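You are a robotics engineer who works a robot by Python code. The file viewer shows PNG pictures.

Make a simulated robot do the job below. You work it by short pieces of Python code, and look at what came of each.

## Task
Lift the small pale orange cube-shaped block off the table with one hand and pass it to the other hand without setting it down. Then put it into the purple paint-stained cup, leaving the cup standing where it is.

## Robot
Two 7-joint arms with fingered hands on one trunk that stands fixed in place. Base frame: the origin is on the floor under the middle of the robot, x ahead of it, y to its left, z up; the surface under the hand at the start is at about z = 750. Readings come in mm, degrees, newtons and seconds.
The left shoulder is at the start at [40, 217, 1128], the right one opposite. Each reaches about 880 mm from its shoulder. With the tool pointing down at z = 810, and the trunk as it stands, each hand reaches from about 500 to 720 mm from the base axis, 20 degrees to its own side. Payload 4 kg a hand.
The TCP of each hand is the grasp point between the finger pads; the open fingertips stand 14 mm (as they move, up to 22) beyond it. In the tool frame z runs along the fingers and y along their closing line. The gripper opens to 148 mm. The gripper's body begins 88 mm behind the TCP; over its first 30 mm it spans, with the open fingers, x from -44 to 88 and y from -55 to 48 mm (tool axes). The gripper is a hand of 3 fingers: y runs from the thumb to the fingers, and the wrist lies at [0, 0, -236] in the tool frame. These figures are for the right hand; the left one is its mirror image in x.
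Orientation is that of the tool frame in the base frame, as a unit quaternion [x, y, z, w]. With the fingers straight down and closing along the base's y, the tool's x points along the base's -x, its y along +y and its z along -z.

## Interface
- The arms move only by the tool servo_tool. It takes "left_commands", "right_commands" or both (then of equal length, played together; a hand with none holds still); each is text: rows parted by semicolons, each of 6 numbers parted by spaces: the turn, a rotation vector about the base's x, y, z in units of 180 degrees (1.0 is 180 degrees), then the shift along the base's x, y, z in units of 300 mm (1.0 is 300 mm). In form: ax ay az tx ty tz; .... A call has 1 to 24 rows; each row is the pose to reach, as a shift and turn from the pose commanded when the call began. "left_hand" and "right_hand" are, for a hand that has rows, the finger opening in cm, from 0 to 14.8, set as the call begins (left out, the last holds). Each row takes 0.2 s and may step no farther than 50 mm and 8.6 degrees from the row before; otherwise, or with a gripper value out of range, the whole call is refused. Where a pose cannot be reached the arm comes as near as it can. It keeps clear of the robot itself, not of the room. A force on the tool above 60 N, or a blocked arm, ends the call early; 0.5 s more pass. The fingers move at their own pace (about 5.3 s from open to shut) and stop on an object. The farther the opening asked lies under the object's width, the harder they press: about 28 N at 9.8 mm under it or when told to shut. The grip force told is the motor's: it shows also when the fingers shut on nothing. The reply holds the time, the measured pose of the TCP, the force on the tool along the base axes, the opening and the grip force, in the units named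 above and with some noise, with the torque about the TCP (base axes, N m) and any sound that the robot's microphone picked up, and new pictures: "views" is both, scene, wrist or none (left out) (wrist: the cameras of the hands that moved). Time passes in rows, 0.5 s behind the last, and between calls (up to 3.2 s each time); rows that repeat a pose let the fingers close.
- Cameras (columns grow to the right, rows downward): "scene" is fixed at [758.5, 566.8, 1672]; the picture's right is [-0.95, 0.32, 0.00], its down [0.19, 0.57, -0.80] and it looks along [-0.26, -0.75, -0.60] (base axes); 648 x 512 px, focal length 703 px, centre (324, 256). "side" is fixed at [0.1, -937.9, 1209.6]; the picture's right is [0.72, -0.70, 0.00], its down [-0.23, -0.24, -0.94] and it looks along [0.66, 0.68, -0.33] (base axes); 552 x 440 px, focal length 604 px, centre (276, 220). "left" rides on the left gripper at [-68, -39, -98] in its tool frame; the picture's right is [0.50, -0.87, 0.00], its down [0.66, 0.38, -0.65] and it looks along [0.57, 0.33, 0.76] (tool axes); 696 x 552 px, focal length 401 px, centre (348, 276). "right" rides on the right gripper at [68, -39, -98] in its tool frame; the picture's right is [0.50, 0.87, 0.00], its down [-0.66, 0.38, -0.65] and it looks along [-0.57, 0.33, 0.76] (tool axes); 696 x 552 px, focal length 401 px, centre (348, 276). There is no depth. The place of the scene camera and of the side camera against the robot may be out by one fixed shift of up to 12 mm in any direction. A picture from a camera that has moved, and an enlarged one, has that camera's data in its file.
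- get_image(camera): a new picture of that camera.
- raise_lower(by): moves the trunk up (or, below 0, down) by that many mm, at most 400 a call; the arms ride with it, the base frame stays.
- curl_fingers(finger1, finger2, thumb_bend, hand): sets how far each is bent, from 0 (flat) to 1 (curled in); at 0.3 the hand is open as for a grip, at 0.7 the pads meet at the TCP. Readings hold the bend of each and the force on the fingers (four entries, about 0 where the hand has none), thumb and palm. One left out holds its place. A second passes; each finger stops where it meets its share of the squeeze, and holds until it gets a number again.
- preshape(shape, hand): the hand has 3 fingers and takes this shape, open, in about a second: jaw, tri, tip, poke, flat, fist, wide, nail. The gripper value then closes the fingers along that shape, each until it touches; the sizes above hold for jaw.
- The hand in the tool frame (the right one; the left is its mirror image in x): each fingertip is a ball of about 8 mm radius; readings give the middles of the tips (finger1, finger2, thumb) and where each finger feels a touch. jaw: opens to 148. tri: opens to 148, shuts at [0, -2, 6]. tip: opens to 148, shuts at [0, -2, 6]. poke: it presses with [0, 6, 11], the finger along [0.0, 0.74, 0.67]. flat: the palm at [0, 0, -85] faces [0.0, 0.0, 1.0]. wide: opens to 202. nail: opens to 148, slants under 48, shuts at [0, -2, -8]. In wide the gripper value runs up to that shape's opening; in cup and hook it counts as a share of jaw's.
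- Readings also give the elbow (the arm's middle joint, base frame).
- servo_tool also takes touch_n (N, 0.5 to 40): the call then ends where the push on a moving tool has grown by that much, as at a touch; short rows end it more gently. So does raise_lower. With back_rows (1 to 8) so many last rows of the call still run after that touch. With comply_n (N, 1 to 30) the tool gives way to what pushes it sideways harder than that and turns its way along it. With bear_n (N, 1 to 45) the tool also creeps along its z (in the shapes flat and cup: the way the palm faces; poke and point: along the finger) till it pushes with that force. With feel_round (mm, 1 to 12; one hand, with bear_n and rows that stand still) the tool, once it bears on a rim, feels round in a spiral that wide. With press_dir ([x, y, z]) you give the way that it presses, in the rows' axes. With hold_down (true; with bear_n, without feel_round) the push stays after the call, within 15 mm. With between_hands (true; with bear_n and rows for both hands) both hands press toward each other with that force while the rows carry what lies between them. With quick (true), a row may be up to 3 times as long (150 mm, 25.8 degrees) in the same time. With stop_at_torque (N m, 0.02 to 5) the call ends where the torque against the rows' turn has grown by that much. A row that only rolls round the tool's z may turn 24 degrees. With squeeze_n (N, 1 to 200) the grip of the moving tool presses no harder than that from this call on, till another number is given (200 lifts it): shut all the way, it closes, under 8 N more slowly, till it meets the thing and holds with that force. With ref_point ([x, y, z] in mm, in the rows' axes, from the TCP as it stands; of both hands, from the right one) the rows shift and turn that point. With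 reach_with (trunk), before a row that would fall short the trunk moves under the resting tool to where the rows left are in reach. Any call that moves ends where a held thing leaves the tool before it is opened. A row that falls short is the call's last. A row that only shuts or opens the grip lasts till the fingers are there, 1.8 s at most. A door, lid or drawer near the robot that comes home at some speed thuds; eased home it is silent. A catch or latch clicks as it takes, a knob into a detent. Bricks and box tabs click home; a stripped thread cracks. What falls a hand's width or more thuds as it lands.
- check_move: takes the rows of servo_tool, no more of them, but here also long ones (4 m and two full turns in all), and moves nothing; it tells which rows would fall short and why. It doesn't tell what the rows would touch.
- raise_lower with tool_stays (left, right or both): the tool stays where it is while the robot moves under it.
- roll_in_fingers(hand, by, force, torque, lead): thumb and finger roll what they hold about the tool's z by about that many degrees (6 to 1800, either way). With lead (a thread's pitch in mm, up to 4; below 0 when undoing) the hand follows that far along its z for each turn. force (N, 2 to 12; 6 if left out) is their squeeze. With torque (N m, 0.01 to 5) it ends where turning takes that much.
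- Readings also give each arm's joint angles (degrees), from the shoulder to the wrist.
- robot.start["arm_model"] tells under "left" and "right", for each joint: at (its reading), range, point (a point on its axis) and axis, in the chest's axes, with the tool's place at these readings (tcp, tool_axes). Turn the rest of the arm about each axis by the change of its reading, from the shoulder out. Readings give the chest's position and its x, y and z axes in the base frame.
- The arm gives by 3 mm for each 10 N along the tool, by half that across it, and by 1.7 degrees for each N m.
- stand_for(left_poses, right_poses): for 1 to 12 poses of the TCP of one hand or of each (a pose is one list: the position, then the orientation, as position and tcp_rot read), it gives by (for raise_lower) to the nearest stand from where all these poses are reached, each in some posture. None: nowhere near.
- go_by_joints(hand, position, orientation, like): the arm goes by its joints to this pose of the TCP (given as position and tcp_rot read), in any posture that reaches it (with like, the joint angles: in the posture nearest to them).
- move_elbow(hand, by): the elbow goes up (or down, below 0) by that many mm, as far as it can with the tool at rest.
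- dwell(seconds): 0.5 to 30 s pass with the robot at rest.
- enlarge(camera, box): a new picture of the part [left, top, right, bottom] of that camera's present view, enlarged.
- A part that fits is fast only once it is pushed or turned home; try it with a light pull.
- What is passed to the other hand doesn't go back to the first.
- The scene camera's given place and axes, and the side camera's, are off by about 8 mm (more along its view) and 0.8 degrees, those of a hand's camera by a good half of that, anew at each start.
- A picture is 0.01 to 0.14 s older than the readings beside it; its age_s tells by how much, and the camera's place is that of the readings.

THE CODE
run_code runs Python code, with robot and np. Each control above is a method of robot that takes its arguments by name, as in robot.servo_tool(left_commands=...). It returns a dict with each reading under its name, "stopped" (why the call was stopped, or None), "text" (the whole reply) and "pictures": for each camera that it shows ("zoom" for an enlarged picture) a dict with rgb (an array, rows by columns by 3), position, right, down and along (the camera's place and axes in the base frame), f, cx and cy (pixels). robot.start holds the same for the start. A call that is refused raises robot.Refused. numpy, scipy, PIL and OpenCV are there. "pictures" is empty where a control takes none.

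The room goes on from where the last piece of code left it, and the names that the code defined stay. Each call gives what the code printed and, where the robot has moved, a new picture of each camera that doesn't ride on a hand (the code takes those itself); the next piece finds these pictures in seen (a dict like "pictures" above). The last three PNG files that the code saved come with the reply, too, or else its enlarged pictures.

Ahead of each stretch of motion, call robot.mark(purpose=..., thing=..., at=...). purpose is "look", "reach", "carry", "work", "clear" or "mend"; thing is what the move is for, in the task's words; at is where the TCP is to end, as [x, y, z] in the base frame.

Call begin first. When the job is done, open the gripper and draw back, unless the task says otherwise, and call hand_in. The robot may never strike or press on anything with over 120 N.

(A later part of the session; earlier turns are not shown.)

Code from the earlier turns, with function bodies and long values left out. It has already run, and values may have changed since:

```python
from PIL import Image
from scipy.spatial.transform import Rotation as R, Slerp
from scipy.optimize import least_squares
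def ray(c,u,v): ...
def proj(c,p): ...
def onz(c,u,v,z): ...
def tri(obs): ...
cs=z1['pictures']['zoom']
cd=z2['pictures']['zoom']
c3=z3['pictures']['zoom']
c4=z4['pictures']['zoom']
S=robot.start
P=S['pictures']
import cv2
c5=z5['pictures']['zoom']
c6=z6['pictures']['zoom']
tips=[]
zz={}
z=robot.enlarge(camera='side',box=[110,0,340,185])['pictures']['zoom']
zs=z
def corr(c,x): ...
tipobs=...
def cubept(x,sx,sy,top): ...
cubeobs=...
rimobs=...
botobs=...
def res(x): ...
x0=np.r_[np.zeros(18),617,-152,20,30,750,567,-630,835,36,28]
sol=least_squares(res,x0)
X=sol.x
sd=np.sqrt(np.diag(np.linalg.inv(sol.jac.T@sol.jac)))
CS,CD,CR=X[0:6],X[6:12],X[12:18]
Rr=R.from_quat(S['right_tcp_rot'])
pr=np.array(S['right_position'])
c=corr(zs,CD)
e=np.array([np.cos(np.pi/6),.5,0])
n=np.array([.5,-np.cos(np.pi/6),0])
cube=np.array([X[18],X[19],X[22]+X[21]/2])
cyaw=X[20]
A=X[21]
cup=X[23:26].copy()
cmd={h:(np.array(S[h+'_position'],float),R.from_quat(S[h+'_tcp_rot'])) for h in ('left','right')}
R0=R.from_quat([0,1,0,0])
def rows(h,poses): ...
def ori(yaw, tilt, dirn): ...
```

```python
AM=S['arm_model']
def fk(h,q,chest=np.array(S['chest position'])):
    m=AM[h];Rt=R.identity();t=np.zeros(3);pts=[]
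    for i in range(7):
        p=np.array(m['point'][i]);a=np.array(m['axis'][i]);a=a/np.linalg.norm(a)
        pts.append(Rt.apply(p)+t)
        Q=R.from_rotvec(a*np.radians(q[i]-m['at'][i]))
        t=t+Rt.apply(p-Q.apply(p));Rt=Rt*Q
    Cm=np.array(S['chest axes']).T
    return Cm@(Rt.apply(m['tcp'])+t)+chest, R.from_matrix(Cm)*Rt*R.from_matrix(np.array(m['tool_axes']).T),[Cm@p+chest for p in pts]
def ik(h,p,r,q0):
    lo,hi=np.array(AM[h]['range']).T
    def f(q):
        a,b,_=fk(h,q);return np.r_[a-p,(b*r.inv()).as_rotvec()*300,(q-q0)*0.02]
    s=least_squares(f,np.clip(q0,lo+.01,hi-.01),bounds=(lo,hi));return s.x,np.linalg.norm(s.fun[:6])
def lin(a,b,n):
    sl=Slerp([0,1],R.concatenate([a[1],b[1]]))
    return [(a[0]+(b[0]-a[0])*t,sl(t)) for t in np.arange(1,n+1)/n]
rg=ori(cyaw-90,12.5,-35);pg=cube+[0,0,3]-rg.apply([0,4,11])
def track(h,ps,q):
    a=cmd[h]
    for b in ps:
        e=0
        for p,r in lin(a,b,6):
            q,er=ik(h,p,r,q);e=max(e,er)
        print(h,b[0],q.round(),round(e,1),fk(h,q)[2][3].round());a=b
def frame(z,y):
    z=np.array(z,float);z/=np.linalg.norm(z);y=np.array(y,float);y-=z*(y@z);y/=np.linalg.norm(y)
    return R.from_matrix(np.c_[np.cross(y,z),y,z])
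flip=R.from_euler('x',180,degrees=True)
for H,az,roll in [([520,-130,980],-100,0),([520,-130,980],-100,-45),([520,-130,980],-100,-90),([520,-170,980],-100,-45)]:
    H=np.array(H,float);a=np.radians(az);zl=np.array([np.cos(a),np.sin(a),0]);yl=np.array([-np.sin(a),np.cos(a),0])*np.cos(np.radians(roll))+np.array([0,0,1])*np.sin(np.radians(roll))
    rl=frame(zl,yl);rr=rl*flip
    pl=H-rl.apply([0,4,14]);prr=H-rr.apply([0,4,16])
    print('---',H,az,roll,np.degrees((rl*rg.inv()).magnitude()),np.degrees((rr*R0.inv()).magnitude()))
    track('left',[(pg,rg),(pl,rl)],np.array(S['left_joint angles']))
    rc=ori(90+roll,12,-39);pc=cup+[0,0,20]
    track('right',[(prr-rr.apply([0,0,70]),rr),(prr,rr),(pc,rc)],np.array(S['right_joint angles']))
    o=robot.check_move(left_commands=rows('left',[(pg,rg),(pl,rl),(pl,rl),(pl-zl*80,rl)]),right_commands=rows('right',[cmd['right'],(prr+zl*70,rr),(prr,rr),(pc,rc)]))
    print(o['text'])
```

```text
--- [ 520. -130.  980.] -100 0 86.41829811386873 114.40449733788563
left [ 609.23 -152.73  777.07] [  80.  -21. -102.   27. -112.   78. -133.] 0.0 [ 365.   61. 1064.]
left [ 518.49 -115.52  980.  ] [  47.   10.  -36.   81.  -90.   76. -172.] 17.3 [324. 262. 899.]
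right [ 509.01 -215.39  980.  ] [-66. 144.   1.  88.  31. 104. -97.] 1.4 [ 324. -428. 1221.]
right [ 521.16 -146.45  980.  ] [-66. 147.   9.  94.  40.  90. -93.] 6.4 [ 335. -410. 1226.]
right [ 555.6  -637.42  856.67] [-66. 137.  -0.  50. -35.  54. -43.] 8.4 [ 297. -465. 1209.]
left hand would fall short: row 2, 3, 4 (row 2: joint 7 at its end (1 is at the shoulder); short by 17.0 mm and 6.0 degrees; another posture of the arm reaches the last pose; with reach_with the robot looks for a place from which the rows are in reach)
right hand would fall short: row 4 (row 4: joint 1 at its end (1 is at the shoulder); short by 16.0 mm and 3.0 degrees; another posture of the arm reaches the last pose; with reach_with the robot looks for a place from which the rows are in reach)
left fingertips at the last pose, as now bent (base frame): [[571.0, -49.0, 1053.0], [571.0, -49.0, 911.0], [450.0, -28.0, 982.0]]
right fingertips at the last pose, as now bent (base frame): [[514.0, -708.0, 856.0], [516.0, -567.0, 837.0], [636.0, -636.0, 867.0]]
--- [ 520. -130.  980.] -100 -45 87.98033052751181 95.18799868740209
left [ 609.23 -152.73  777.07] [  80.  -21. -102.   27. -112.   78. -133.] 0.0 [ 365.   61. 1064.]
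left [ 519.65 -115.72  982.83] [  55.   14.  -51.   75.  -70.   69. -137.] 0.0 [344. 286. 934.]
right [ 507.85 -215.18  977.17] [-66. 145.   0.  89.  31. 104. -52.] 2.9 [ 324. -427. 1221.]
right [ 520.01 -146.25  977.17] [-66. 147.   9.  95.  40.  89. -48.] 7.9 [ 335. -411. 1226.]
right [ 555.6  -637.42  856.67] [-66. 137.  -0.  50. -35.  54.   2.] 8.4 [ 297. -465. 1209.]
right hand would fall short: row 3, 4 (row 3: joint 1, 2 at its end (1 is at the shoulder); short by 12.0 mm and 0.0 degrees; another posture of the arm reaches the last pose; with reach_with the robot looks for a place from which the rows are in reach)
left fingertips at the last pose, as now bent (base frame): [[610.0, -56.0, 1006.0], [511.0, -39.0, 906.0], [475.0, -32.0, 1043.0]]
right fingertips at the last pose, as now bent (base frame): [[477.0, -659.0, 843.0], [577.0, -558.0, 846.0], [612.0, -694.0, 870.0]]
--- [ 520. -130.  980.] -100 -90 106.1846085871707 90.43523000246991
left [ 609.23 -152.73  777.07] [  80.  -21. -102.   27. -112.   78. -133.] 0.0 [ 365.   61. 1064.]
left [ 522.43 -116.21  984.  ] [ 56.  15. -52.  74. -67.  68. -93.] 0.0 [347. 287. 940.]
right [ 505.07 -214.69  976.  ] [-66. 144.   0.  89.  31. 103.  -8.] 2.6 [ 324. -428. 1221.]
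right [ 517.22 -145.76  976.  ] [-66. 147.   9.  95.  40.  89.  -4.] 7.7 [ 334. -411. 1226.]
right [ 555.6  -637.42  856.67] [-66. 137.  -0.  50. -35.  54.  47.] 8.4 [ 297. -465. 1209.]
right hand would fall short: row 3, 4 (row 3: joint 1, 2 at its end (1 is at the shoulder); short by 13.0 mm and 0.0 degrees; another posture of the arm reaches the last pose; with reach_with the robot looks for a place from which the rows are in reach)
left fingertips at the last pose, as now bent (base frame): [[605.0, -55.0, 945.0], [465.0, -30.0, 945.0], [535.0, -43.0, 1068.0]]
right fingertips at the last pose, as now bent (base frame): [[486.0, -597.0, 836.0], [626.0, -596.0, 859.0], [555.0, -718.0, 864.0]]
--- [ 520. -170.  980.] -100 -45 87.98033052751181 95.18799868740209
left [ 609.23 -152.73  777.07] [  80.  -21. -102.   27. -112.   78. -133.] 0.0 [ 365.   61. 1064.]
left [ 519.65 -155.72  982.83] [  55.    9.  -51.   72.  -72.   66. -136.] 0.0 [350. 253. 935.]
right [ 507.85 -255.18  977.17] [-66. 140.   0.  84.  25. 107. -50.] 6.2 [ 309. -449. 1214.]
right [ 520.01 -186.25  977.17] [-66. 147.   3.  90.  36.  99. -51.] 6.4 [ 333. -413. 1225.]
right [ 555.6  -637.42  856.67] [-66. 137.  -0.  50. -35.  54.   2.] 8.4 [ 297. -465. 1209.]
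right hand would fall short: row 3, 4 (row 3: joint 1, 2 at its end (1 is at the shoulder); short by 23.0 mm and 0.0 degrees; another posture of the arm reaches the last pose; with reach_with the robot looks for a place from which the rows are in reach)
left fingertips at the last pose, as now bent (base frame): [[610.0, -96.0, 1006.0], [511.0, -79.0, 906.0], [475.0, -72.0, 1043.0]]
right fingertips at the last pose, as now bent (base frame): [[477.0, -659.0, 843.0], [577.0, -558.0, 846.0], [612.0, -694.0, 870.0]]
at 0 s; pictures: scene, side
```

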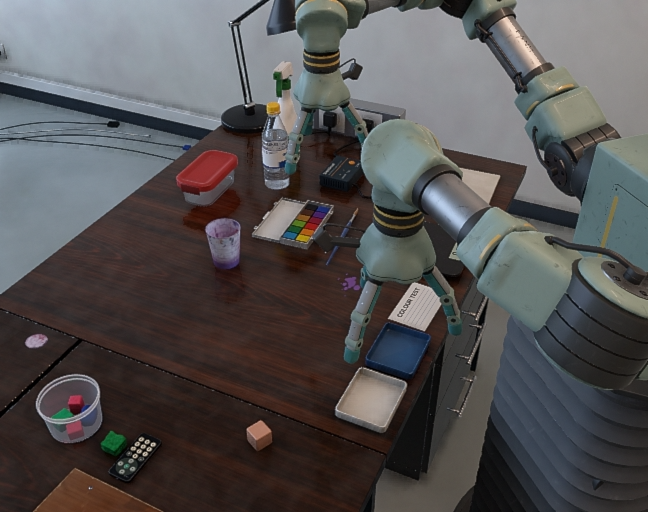

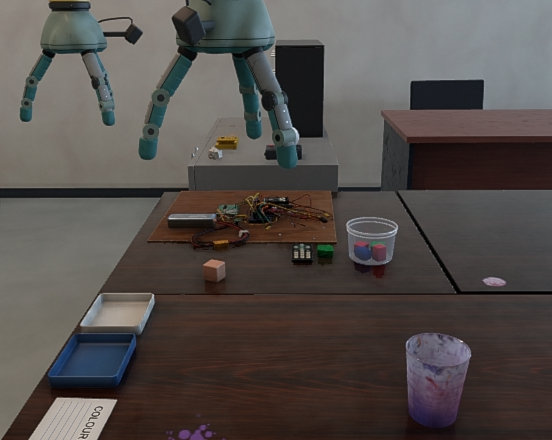

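```python
for dz in (100,140):
  up=np.array([0,0,dz])
  for H,az,roll in [([500,-150,970],-100,-60),([480,-170,970],-100,-90),([480,-200,970],-110,-60)]:
    H=np.array(H,float)+up;a=np.radians(az);zl=np.array([np.cos(a),np.sin(a),0]);yl=np.array([-np.sin(a),np.cos(a),0])*np.cos(np.radians(roll))+np.array([0,0,1])*np.sin(np.radians(roll))
    rl=frame(zl,yl);rr=rl*flip
    pl=H-rl.apply([0,4,14]);prr=H-rr.apply([0,4,16])
    print('---',dz,H,az,roll,np.degrees((rl*rg.inv()).magnitude()),np.degrees((rr*R0.inv()).magnitude()))
    track('left',[(pg+up,rg),(pl,rl),(pl-zl*80,rl)],np.array(S['left_joint angles']))
    rc=ori(90+roll,11,-39);pc=cup+[0,0,20]+up
    track('right',[(prr-rr.apply([0,0,70]),rr),(prr,rr),(pc,rc)],np.array(S['right_joint angles']))
    o=robot.check_move(left_commands=rows('left',[(pg+up,rg),(pl,rl),(pl,rl),(pl-zl*80,rl)]),right_commands=rows('right',[cmd['right'],(prr+zl*70,rr),(prr,rr),(pc,rc)]))
    print(o['text'].split('left fingertips')[0])
  for tilt,dn in [(8,-35),(9,-35),(10,-35),(11,-35),(12,-35),(12,-20),(13,-10)]:
    r_=ori(cyaw-90,tilt,dn);p_=cube+[0,0,3]-r_.apply([0,4,11])+up
    print(dz,tilt,dn,robot.check_move(left_commands=rows('left',[(p_+[-10,6,70],r_),(p_,r_)]))['text'][:120].split('\n')[0])
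```

```text
--- 100 [ 500. -150. 1070.] -100 -60 92.51504923875972 91.72794107235052
left [ 609.23 -152.73  877.07] [  91.  -17. -100.   38. -111.   86. -131.] 0.0 [ 381.   84. 1129.]
left [ 500.46 -135.87 1073.46] [  60.   14.  -49.   85.  -74.   62. -104.] 0.0 [363. 283. 967.]
left [ 514.35  -57.08 1073.46] [  60.   22.  -45.   85.  -70.   71. -110.] 0.0 [350. 334. 971.]
right [ 487.04 -235.04 1066.54] [-66. 114.  45.  95.   3.  70.  13.] 0.0 [ 200. -542. 1175.]
right [ 499.19 -166.1  1066.54] [-66. 121.  43. 101.  17.  60.   7.] 0.0 [ 238. -517. 1192.]
right [ 555.6  -637.42  956.67] [-60. 138.   1.  41. -44.  74.   9.] 0.0 [ 291. -459. 1239.]
every row is in reach

--- 100 [ 480. -170. 1070.] -100 -90 106.1846085871707 90.43523000246991
left [ 609.23 -152.73  877.07] [  91.  -17. -100.   38. -111.   86. -131.] 0.0 [ 381.   84. 1129.]
left [ 482.43 -156.21 1074.  ] [ 60.  13. -51.  88. -75.  58. -69.] 0.0 [363. 276. 964.]
left [ 496.32  -77.43 1074.  ] [ 59.  21. -47.  89. -70.  66. -75.] 0.0 [349. 330. 965.]
right [ 465.07 -254.69 1066.  ] [-64. 109.  44.  97.  -1.  72.  45.] 0.0 [ 173. -555. 1167.]
right [ 477.22 -185.76 1066.  ] [-66. 116.  45. 104.  11.  59.  41.] 0.0 [ 210. -536. 1180.]
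right [ 555.6  -637.42  956.67] [-60. 136.   7.  41. -51.  75.  41.] 0.0 [ 286. -465. 1235.]
every row is in reach

--- 100 [ 480. -200. 1070.] -110 -60 91.42843327192682 90.43523000246991
left [ 609.23 -152.73  877.07] [  91.  -17. -100.   38. -111.   86. -131.] 0.0 [ 381.   84. 1129.]
left [ 482.91 -186.16 1073.46] [  65.    5.  -52.   72.  -70.   72. -115.] 0.0 [379. 226. 987.]
left [ 510.27 -110.98 1073.46] [  65.   12.  -50.   70.  -68.   82. -122.] 0.0 [377. 272. 994.]
right [ 452.47 -281.5  1066.54] [-52.  99.  35. 105.   1.  59.  20.] 0.0 [ 116. -573. 1155.]
right [ 476.41 -215.72 1066.54] [-60. 108.  41. 110.  17.  48.  12.] 0.0 [ 167. -556. 1173.]
right [ 555.6  -637.42  956.67] [-60. 138.   2.  41. -45.  74.   9.] 0.0 [ 290. -460. 1238.]
every row is in reach

100 8 -35 every row is in reach
100 9 -35 every row is in reach
100 10 -35 every row is in reach
100 11 -35 every row is in reach
100 12 -35 every row is in reach
100 12 -20 every row is in reach
100 13 -10 every row is in reach
--- 140 [ 500. -150. 1110.] -100 -60 92.51504923875972 91.72794107235052
left [ 609.23 -152.73  917.07] [  95.  -17.  -99.   38. -109.   90. -132.] 0.0 [ 381.   84. 1154.]
left [ 500.46 -135.87 1113.46] [ 64.  14. -48.  86. -74.  62. -98.] 0.0 [374. 282. 989.]
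left [ 514.35  -57.08 1113.46] [  63.   22.  -44.   85.  -70.   71. -105.] 0.0 [360. 333. 991.]
right [ 487.04 -235.04 1106.54] [-66. 111.  53.  96.  -2.  68.  24.] 0.0 [ 187. -548. 1174.]
right [ 499.19 -166.1  1106.54] [-66. 118.  52. 102.  10.  56.  20.] 0.0 [ 224. -527. 1189.]
right [ 555.6  -637.42  996.67] [-58. 136.  12.  37. -59.  84.   9.] 0.0 [ 282. -465. 1245.]
every row is in reach

--- 140 [ 480. -170. 1110.] -100 -90 106.1846085871707 90.43523000246991
left [ 609.23 -152.73  917.07] [  95.  -17.  -99.   38. -109.   90. -132.] 0.0 [ 381.   84. 1154.]
left [ 482.43 -156.21 1114.  ] [ 64.  13. -50.  89. -76.  57. -64.] 0.0 [374. 275. 987.]
left [ 496.32  -77.43 1114.  ] [ 63.  21. -46.  90. -71.  66. -70.] 0.0 [360. 329. 986.]
right [ 465.07 -254.69 1106.  ] [-58. 108.  44.  98.  -2.  71.  52.] 0.0 [ 164. -556. 1180.]
right [ 477.22 -185.76 1106.  ] [-61. 114.  47. 105.   9.  57.  50.] 0.0 [ 200. -539. 1191.]
right [ 555.6  -637.42  996.67] [-58. 136.  11.  37. -58.  83.  38.] 0.0 [ 283. -463. 1246.]
every row is in reach

--- 140 [ 480. -200. 1110.] -110 -60 91.42843327192682 90.43523000246991
left [ 609.23 -152.73  917.07] [  95.  -17.  -99.   38. -109.   90. -132.] 0.0 [ 381.   84. 1154.]
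left [ 482.91 -186.16 1113.46] [  68.    5.  -51.   73.  -71.   72. -110.] 0.0 [ 387.  224. 1008.]
left [ 510.27 -110.98 1113.46] [  69.   12.  -49.   71.  -68.   81. -117.] 0.0 [ 385.  271. 1015.]
right [ 452.47 -281.5  1106.54] [-45.  98.  35. 106.  -3.  58.  30.] 0.0 [ 107. -574. 1160.]
right [ 476.41 -215.72 1106.54] [-54. 107.  41. 111.  14.  46.  21.] 0.0 [ 156. -558. 1184.]
right [ 555.6  -637.42  996.67] [-57. 138.   5.  37. -51.  82.   7.] 0.0 [ 286. -458. 1249.]
every row is in reach

140 8 -35 every row is in reach
140 9 -35 every row is in reach
140 10 -35 every row is in reach
140 11 -35 every row is in reach
140 12 -35 every row is in reach
140 12 -20 every row is in reach
140 13 -10 every row is in reach
at 0 s; pictures: scene, side
```

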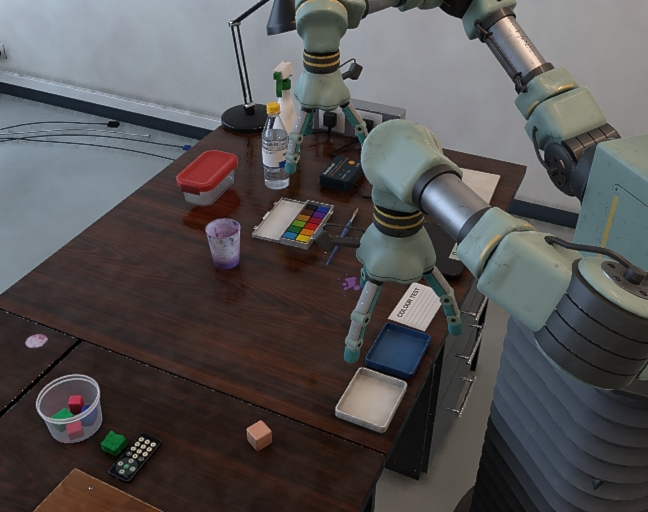

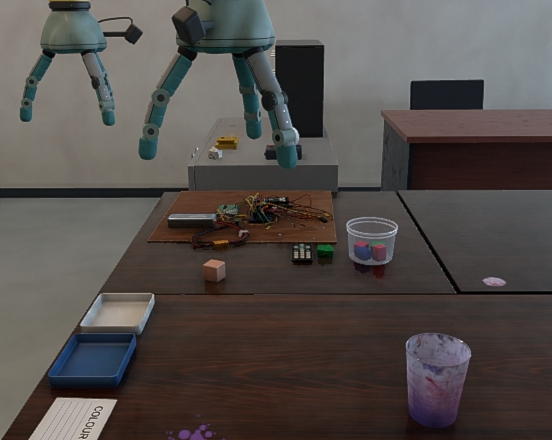

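```python
def ease(n,a=0.3):
    t=np.linspace(0,1,1001);v=np.minimum(1,np.minimum(t,1-t)/a);v=np.sin(v*np.pi/2)
    s=np.cumsum(v);s=(s-s[0])/(s[-1]-s[0]);return np.interp(np.arange(1,n+1)/n,t,s)
def path(a,b,n,ctrl=(),r0=0,r1=1):
    sl=Slerp([0,1],R.concatenate([a[1],b[1]]));out=[]
    for s in ease(n):
        pts=[np.array(p,float) for p in [a[0],*ctrl,b[0]]]
        while len(pts)>1: pts=[p*(1-s)+q*s for p,q in zip(pts,pts[1:])]
        out.append((pts[0],sl(float(np.clip((s-r0)/(r1-r0),0,1)))))
    return out
def steps(h,ps):
    q=[cmd[h]]+ps
    return max(np.linalg.norm(a[0]-b[0]) for a,b in zip(q,q[1:])),max(np.degrees((a[1]*b[1].inv()).magnitude()) for a,b in zip(q,q[1:]))
def go(left=None,right=None,**kw):
    global last
    if left: kw['left_commands']=rows('left',left)
    if right: kw['right_commands']=rows('right',right)
    o=robot.servo_tool(**kw);last=o
    for h,ps in (('left',left),('right',right)):
        if ps: cmd[h]=ps[-1] if not o['stopped'] else meas(o,h)
    return o
def meas(o,h): return np.array(o[h+'_position'],float),R.from_quat(o[h+'_tcp_rot'])
rg=ori(cyaw-90,10,-35);pg=cube+[0,0,3]-rg.apply([0,4,11])
pre=pg+np.array([-7,5,50])
robot.mark(purpose='reach',thing='small pale orange cube-shaped block',at=[float(v) for v in pg])
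o=robot.raise_lower(by=-110);print(o['text'])
cmd={h:meas(o,h) for h in cmd}
ps=path(cmd['left'],(pre,rg),15,ctrl=[pre+[-15,10,75]],r1=.92)
print(steps('left',ps))
ck=robot.check_move(left_commands=rows('left',ps));print(ck['text'])
if 'every row' in ck['text']:
    o=go(left=ps,left_hand=5.6,views='wrist');print(o['text']);print(pre)
    Image.fromarray(o['pictures']['left']['rgb']).save('a.png')
```

```text
time_s: 2.0
left_position: [449.3, -46.0, 949.3]
left_tcp_rot: [-0.001, 1.0, 0.0, -0.001]
left_wrist_force: [0.4, -0.8, -0.1]
left_ft_torque: [0.0, 0.0, -0.01]
left_finger_gap: 147.9
left_finger_force: 0.0
left_shape: jaw
left_bend: [0.3, 0.3, 0.3]
left_finger forces: [0.0, 0.1, 0.0, 0.0, 0.1, 0.0]
left_fingertips: [[-71.5, 41.5, 5.4], [71.8, 41.5, 6.2], [-0.2, -82.2, 5.8]]
left_joint angles: [112.0, 6.1, -89.0, 87.0, -106.8, 115.5, -46.3]
left_elbow: [379.5, 225.8, 1155.9]
right_position: [393.5, -475.3, 971.1]
right_tcp_rot: [0.0, 1.0, 0.001, 0.0]
right_wrist_force: [0.8, 0.8, 0.3]
right_ft_torque: [0.04, -0.03, -0.01]
right_finger_gap: 147.9
right_finger_force: 0.0
right_shape: jaw
right_bend: [0.3, 0.3, 0.3]
right_finger forces: [0.0, 0.0, 0.0, 0.1, 0.0, 0.0]
right_fingertips: [[71.0, 41.2, 5.8], [-70.8, 41.5, 6.4], [-0.3, -81.3, 6.5]]
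right_joint angles: [-12.4, 123.8, 14.0, 97.7, -89.4, 102.5, 72.4]
right_elbow: [112.4, -516.0, 1218.4]
trunk travel left (down, up): [-188.0, 318.0]
chest position: [4.5, -2.2, 1018.6]
chest axes: [[1.0, 0.0, -0.0037], [0.0, 1.0, 0.0019], [0.0037, -0.0019, 1.0]]
(np.float64(24.11158776853778), np.float64(6.592939402612245))
every row is in reach
left fingertips at the last pose, as now bent (base frame): [[665.0, -200.0, 836.0], [619.0, -68.0, 816.0], [527.0, -176.0, 814.0]]
time_s: 6.2
left_position: [601.7, -146.7, 829.5]
left_tcp_rot: [0.574, 0.814, 0.001, 0.088]
left_wrist_force: [-0.5, -0.3, 1.0]
left_ft_torque: [0.03, -0.01, 0.0]
left_finger_gap: 56.3
left_finger_force: 0.1
left_shape: jaw
left_bend: [0.55, 0.55, 0.54]
left_finger forces: [0.1, 0.1, 0.0, 0.0, 0.0, 0.1]
left_fingertips: [[-30.7, 17.1, 5.5], [30.6, 18.1, 5.7], [-0.3, -36.5, 5.5]]
left_joint angles: [98.9, -15.5, -100.7, 40.8, -106.3, 93.7, -132.9]
left_elbow: [379.6, 93.2, 1068.3]
right_position: [393.8, -475.4, 969.2]
right_tcp_rot: [0.0, 1.0, 0.001, 0.0]
right_wrist_force: [0.9, -0.7, -0.7]
right_ft_torque: [0.03, 0.03, 0.03]
right_finger_gap: 147.9
right_finger_force: 0.1
right_shape: jaw
right_bend: [0.3, 0.3, 0.3]
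right_finger forces: [0.0, 0.0, 0.0, 0.0, 0.0, 0.0]
right_fingertips: [[71.0, 41.2, 5.8], [-70.8, 41.5, 6.4], [-0.3, -81.3, 6.5]]
right_joint angles: [-12.4, 123.7, 14.0, 97.8, -89.5, 102.5, 72.4]
right_elbow: [115.2, -514.7, 1216.1]
left joints allow a turn about the tool's z of: [30.0, -320.0]
trunk travel left (down, up): [-188.0, 318.0]
chest position: [3.5, -2.2, 1018.9]
chest axes: [[1.0, 0.0, -0.0041], [0.0, 1.0, 0.0025], [0.0041, -0.0025, 1.0]]
[ 602.6  -147.99  827.27]
at 6 s; pictures: scene, side, a.png
```

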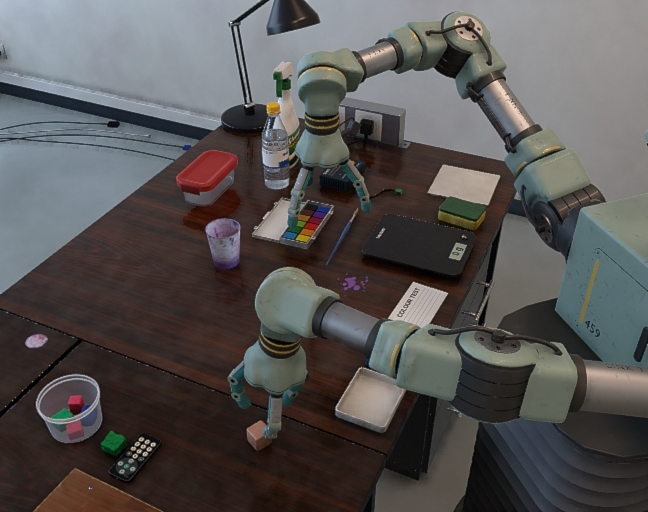

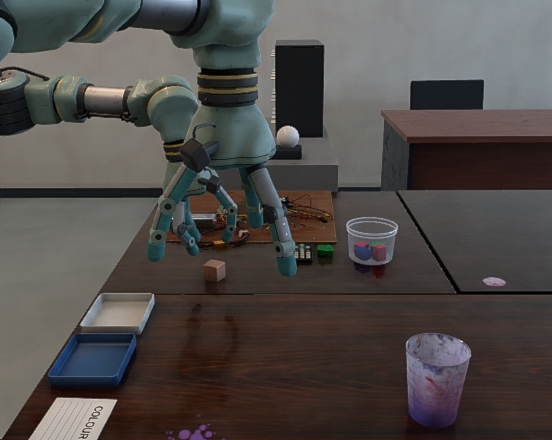

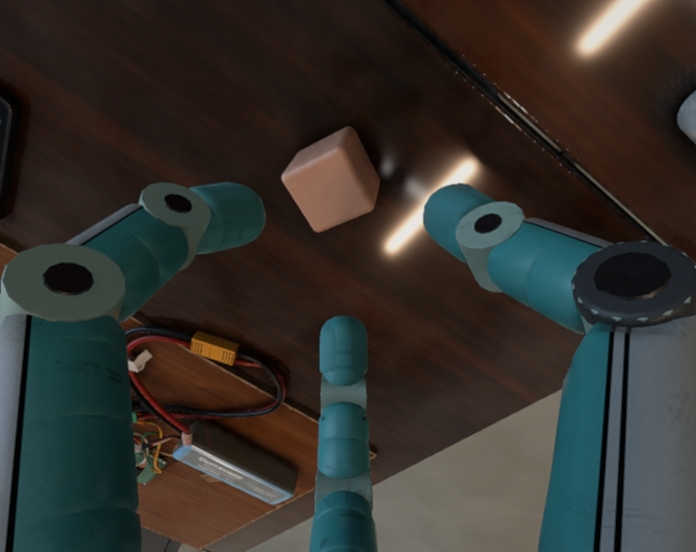

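```python
import itertools
def drawcube(im,c,p,r,col=(0,255,0)):
    V={s:proj(c,p+r.apply(np.array(s)*A/2)) for s in itertools.product((-1,1),repeat=3)}
    for a in V:
        for b in V:
            if sum(x!=y for x,y in zip(a,b))==1: cv2.line(im,tuple(int(round(x)) for x in V[a]),tuple(int(round(x)) for x in V[b]),col,1)
    return V
def tipsof(o,h):
    p,r=meas(o,h);return [p+r.apply(t) for t in o[h+'_fingertips']]
def drawtips(im,c,ts,col=(255,0,0)):
    for p in ts:
        d=(p-c['position'])@c['along']
        if d>10: cv2.circle(im,tuple(int(round(x)) for x in proj(c,p)),int(8*c['f']/d),col,1)
zl1=robot.enlarge(camera='left',box=[180,100,510,362])['pictures']['zoom']
zs1=robot.enlarge(camera='scene',box=[220,385,310,456])['pictures']['zoom']
zd1=robot.enlarge(camera='side',box=[170,215,260,287])['pictures']['zoom']
print(zl1['position'],last['pictures']['left']['position'])
rcube=R.from_euler('z',cyaw,degrees=True)
for nm,c in (('a',zl1),('b',corr(zs1,CS)),('c',corr(zd1,CD))):
    im=c['rgb'].copy();V=drawcube(im,c,cube,rcube);drawtips(im,c,tipsof(last,'left'))
    Image.fromarray(im).resize((im.shape[1]*2,im.shape[0]*2),Image.BICUBIC).save(nm+'.png')
```

```text
[ 574.7 -213.7  931.4] [ 574.7 -213.7  931.4]
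at 6 s; pictures: a.png, b.png, c.png
```

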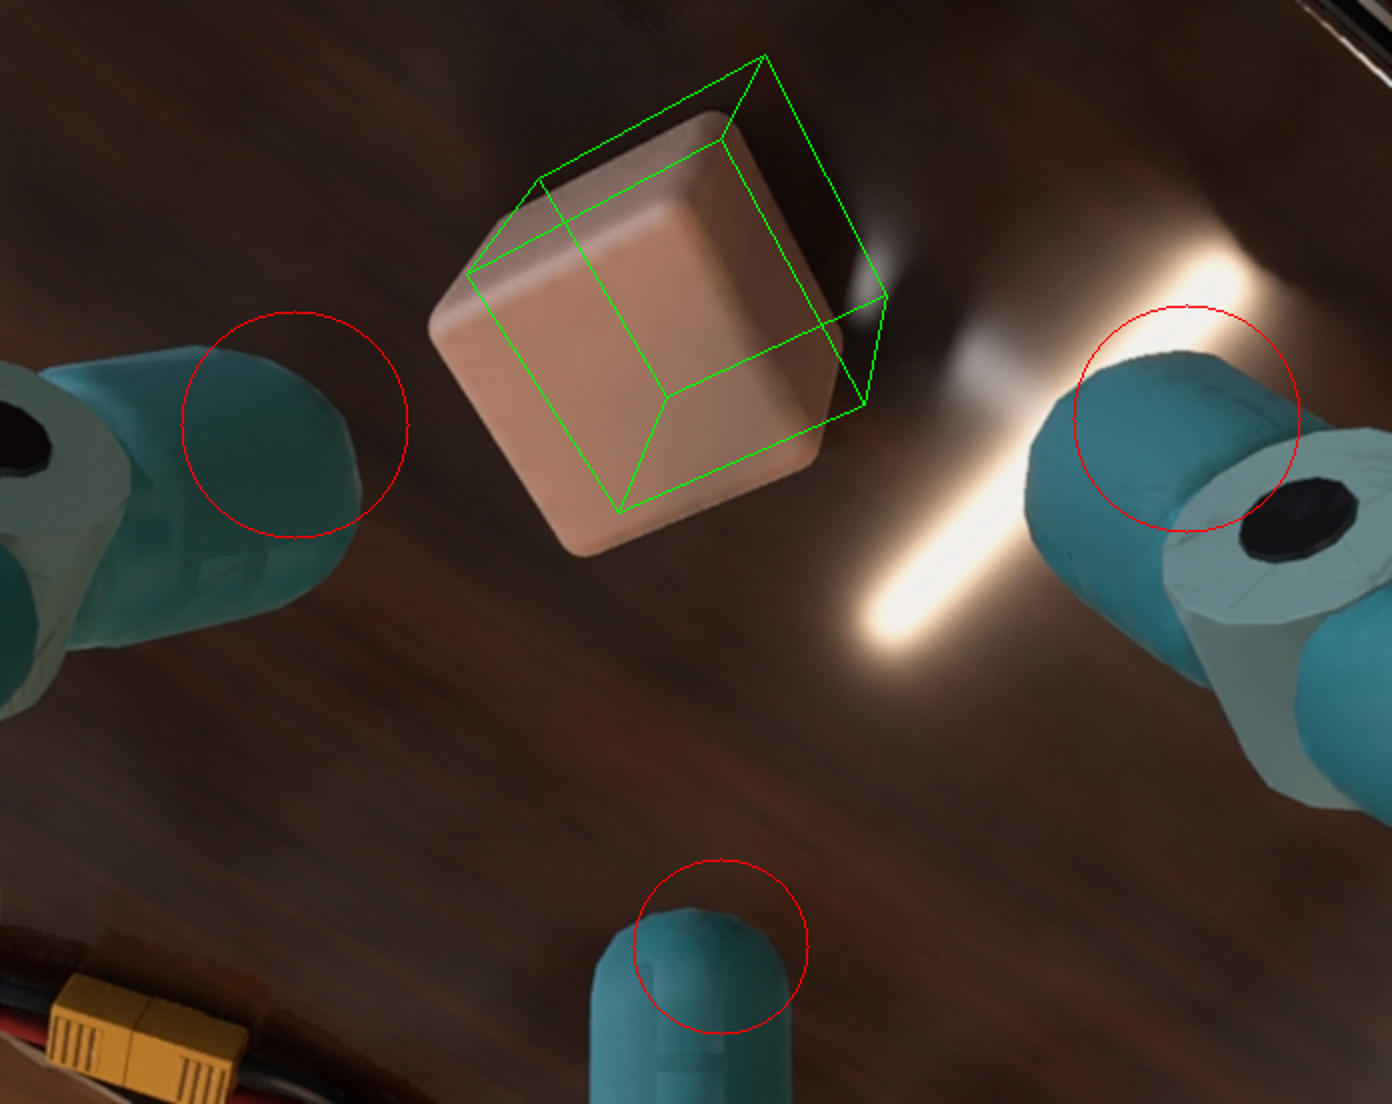

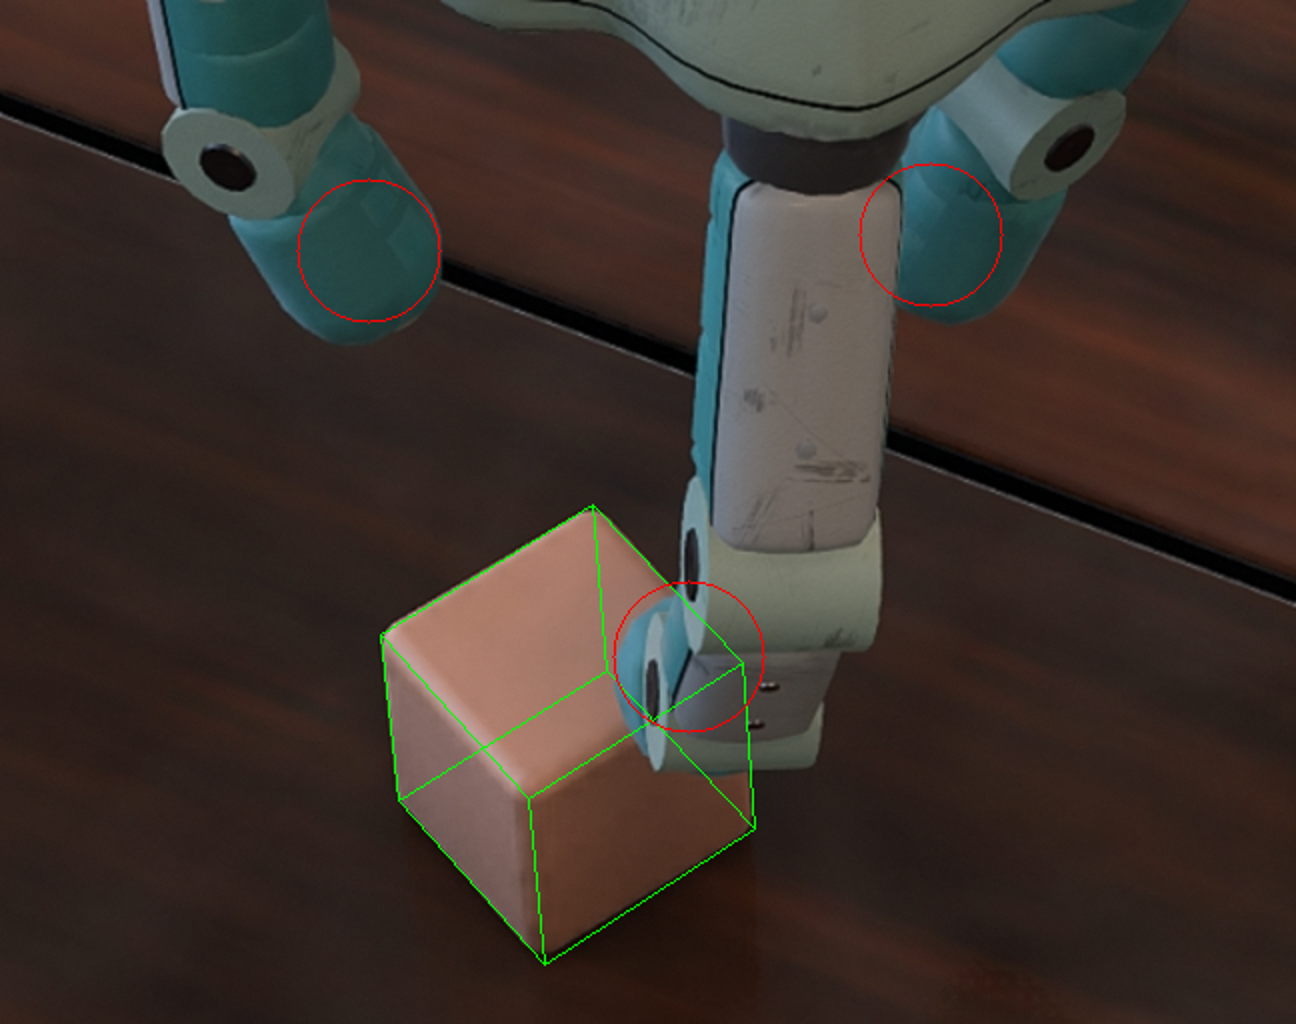

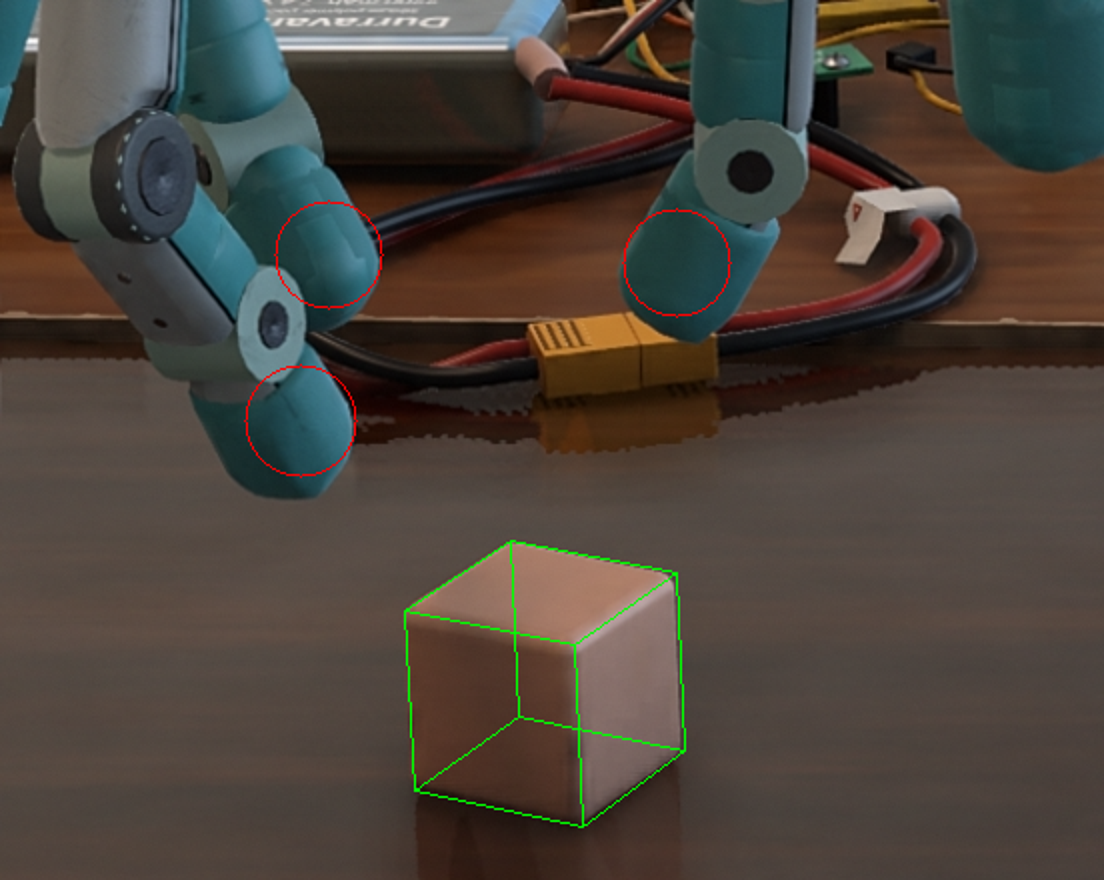

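```python
def intool(c,o,h):
    p,r=meas(o,h);d=dict(c);d['position']=r.inv().apply(c['position']-p)
    for k in ('right','down','along'): d[k]=r.inv().apply(c[k])
    return d
for c,o_,h in ((P['left'],S,'left'),(P['right'],S,'right'),(zl1,last,'left')):
    d=intool(c,o_,h);print(d['position'],d['right']*100,d['down']*100,d['along']*100)
g=robot.get_image(camera='right');print(g.keys(),g['text'])
d=intool(g['pictures']['right'],last,'right');print(d['position'],d['right']*100,d['down']*100,d['along']*100)
gr1=g['pictures']['right'];o_pre=last
Image.fromarray(gr1['rgb']).save('a.png')
print((meas(last,'left')[1]*rg.inv()).as_rotvec(degrees=True))
```

```text
[ -69.42  -39.64 -100.26] [ 50.02 -86.59   0.16] [ 65.55  37.75 -65.41] [56.58 32.81 75.64]
[ 68.5  -38.6  -99.08] [49.99 86.61 -0.16] [-65.65  37.78 -65.29] [-56.49  32.74  75.75]
[-68.33 -37.61 -97.56] [ 49.97 -86.61  -0.07] [ 65.53  37.86 -65.37] [56.64 32.63 75.68]
dict_keys(['stopped', 'text', 'taken', 'pictures']) taken
[ 69.   -39.   -98.38] [50.   86.6   0.02] [-65.67  37.93 -65.18] [-56.45  32.57  75.84]
[ 0.01 -0.13  0.03]
at 6 s; pictures: a.png
```

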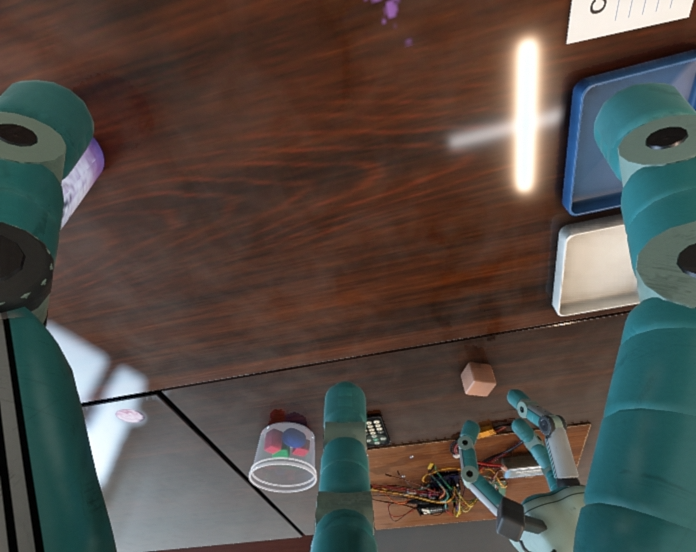

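```python
cube_cmd=pre+np.array([14,-6,-65.])
pg=cube_cmd+[0,0,3.8]-rg.apply([0,2,5.7]);print(pg)
def show(o,hs=('left','right')):
    print('t',o['time_s'],'stopped',o['stopped'])
    for ln in o['text'].split('\n'):
        if any(ln.startswith(h) for h in hs) or not ln.startswith(('left','right','time','trunk','chest')): print(ln)
robot.mark(purpose='reach',thing='small pale orange cube-shaped block',at=[float(v) for v in pg])
o=go(left=path(cmd['left'],(pg,rg),6),views='wrist');show(o,['left'])
im0=o['pictures']['left']['rgb'];o_low=o
if not o['stopped'] and np.linalg.norm(o['left_wrist_force'])<4:
    o=go(left=[(pg,rg)],left_hand=0,squeeze_n=12,views='wrist');show(o,['left'])
o_grip=o
Image.fromarray(np.hstack([im0,o['pictures']['left']['rgb']])).save('a.png')
zr=robot.enlarge(camera='right',box=[430,340,530,420])['pictures']['zoom']
zd=robot.enlarge(camera='side',box=[170,225,260,297])['pictures']['zoom']
Image.fromarray(zr['rgb']).save('b.png');Image.fromarray(zd['rgb']).save('c.png')
```

```text
[ 613.92 -154.11  771.48]
t 7.8 stopped None
left_position: [614.1, -153.0, 774.0]
left_tcp_rot: [0.575, 0.813, -0.001, 0.088]
left_wrist_force: [0.0, -0.2, 0.5]
left_ft_torque: [0.01, -0.01, 0.01]
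left_finger_gap: 56.3
left_finger_force: 0.1
left_shape: jaw
left_bend: [0.55, 0.55, 0.54]
left_finger forces: [0.0, 0.0, 0.0, 0.0, 0.1, 0.0]
left_fingertips: [[-30.7, 17.1, 5.5], [30.6, 18.1, 5.7], [-0.3, -36.5, 5.5]]
left_joint angles: [92.2, -20.0, -102.4, 30.0, -106.7, 89.7, -137.2]
left_elbow: [374.1, 64.6, 1021.8]
left joints allow a turn about the tool's z of: [30.0, -310.0]
t 9.7 stopped None
left_position: [614.2, -152.8, 773.6]
left_tcp_rot: [0.574, 0.814, 0.001, 0.088]
left_wrist_force: [-0.1, 0.2, -0.6]
left_mean force: [0.19, 0.09, 0.22]
left_ft_torque: [-0.01, 0.04, 0.01]
left_finger_gap: 30.0
left_finger_force: 12.3
left_shape: jaw
left_bend: [0.62, 0.62, 0.63]
left_finger forces: [9.4, 9.9, 0.0, 0.1, 8.4, 0.1]
left_fingertips: [[-19.5, 9.6, 6.1], [20.8, 11.9, 4.6], [-0.1, -19.7, 5.7]]
left_touch: [[-15.1, 10.1, 4.7], [16.6, 10.5, 6.7], [0.4, -13.8, 5.4]]
left_joint angles: [92.2, -19.9, -102.4, 30.1, -106.7, 89.7, -137.1]
left_elbow: [374.1, 64.6, 1021.8]
left joints allow a turn about the tool's z of: [30.0, -310.0]
at 10 s; pictures: scene, side, a.png, b.png, c.png
```

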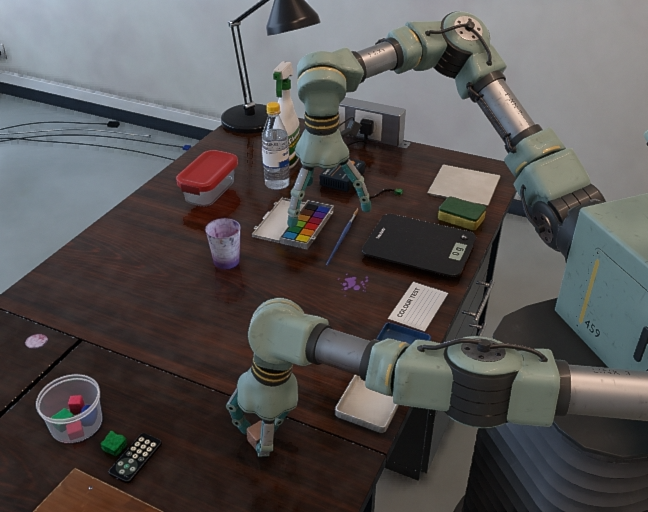

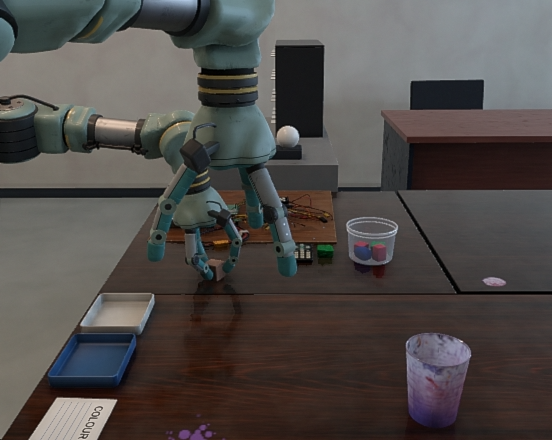

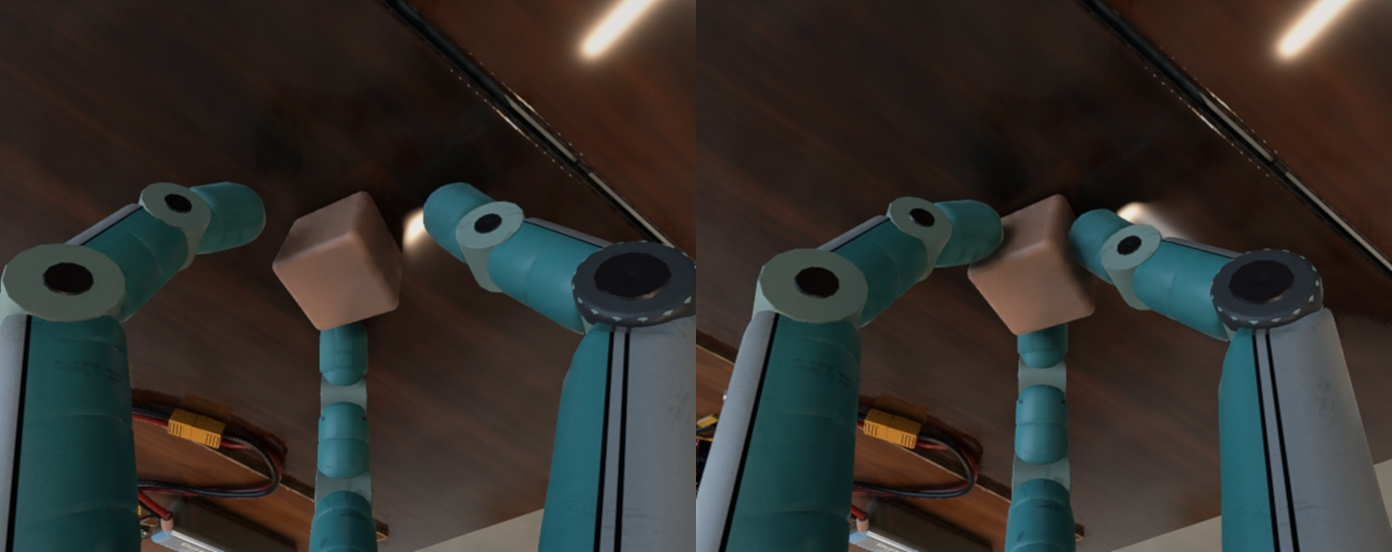

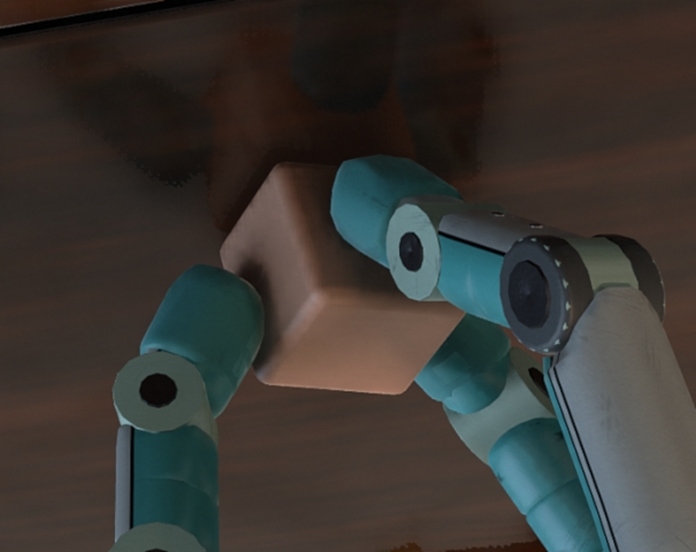

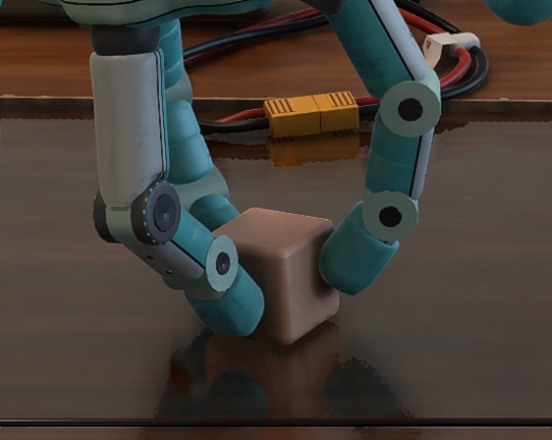

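```python
Rrel=rg.inv()*ori(cyaw-90,0,0);cl=np.array([0.5,2,9.4])
H=np.array([490,-175,955.]);az=-100;roll=-70
a=np.radians(az);zl=np.array([np.cos(a),np.sin(a),0]);yl=np.array([-np.sin(a),np.cos(a),0])*np.cos(np.radians(roll))+np.array([0,0,1])*np.sin(np.radians(roll))
rcb=frame(zl,yl);rl=rcb*Rrel.inv();rr=rcb*flip
pl=H-rl.apply(cl);prr=H-rr.apply([0,2,13.1]);prpre=prr-rr.apply([0,0,42])
n=19
L=path(cmd['left'],(pl,rl),n,ctrl=[pg+[-18,8,140]],r0=.07)
Rr_=path(cmd['right'],(prpre,rr),n,ctrl=[prpre-rr.apply([0,0,110])],r1=.96)
print(steps('left',L),steps('right',Rr_),pl,prpre)
ck=robot.check_move(left_commands=rows('left',L+[L[-1]]),right_commands=rows('right',Rr_+[(prr,rr)]));print(ck['text'])
if 'every row' in ck['text'] and steps('left',L)[1]<8.5:
    robot.mark(purpose='carry',thing='small pale orange cube-shaped block, to the other hand',at=[float(v) for v in pl])
    o=go(left=L,right=Rr_,right_hand=5.6,views='wrist');show(o);o_ho=o
    Image.fromarray(np.hstack([o['pictures']['left']['rgb'],o['pictures']['right']['rgb']])).save('a.png')
```

```text
(np.float64(16.665847977263144), np.float64(7.009083909186012)) (np.float64(19.221294761229363), np.float64(6.332749764597867)) [ 489.83 -165.7   957.48] [ 481.11 -229.38  953.12]
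every row is in reach
left fingertips at the last pose, as now bent (base frame): [[512.0, -171.0, 956.0], [474.0, -169.0, 941.0], [483.0, -171.0, 976.0]]
right fingertips at the last pose, as now bent (base frame): [[409.0, -166.0, 967.0], [541.0, -190.0, 1016.0], [516.0, -185.0, 876.0]]
t 12.6 stopped stopped in row 13 (left hand): the held thing left the tool; the commanded pose is now the measured one
left_position: [549.5, -154.8, 918.0]
left_tcp_rot: [0.315, 0.815, -0.472, 0.118]
left_wrist_force: [0.9, 0.8, -0.6]
left_ft_torque: [0.02, 0.02, -0.03]
left_finger_gap: 12.4
left_finger_force: 0.1
left_shape: jaw
left_bend: [0.67, 0.67, 0.67]
left_finger forces: [0.0, 0.0, 0.1, 0.0, 0.1, 0.0]
left_fingertips: [[-11.9, 6.9, 5.6], [11.6, 7.2, 6.5], [0.0, -13.5, 5.6]]
left_joint angles: [80.9, 10.5, -66.6, 72.1, -88.2, 73.2, -99.4]
left_elbow: [404.5, 259.0, 975.3]
right_position: [462.6, -303.8, 954.3]
right_tcp_rot: [-0.043, 0.853, 0.503, 0.135]
right_wrist_force: [-0.4, 0.2, 0.0]
right_ft_torque: [0.01, 0.04, 0.02]
right_finger_gap: 56.4
right_finger_force: 0.0
right_shape: jaw
right_bend: [0.55, 0.55, 0.55]
right_finger forces: [0.0, 0.1, 0.0, 0.0, 0.1, 0.0]
right_fingertips: [[31.4, 18.5, 6.0], [-31.4, 18.5, 6.2], [0.1, -35.6, 6.0]]
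right_joint angles: [-43.3, 106.8, 39.9, 96.8, -36.3, 71.8, 60.5]
right_elbow: [140.6, -563.5, 1090.0]
left joints allow a turn about the tool's z of: [70.0, -270.0]
right joints allow a turn about the tool's z of: [170.0, -240.0]
stopped in row 13 (left hand): the held thing left the tool; the commanded pose is now the measured one
at 13 s; pictures: scene, side, a.png
```

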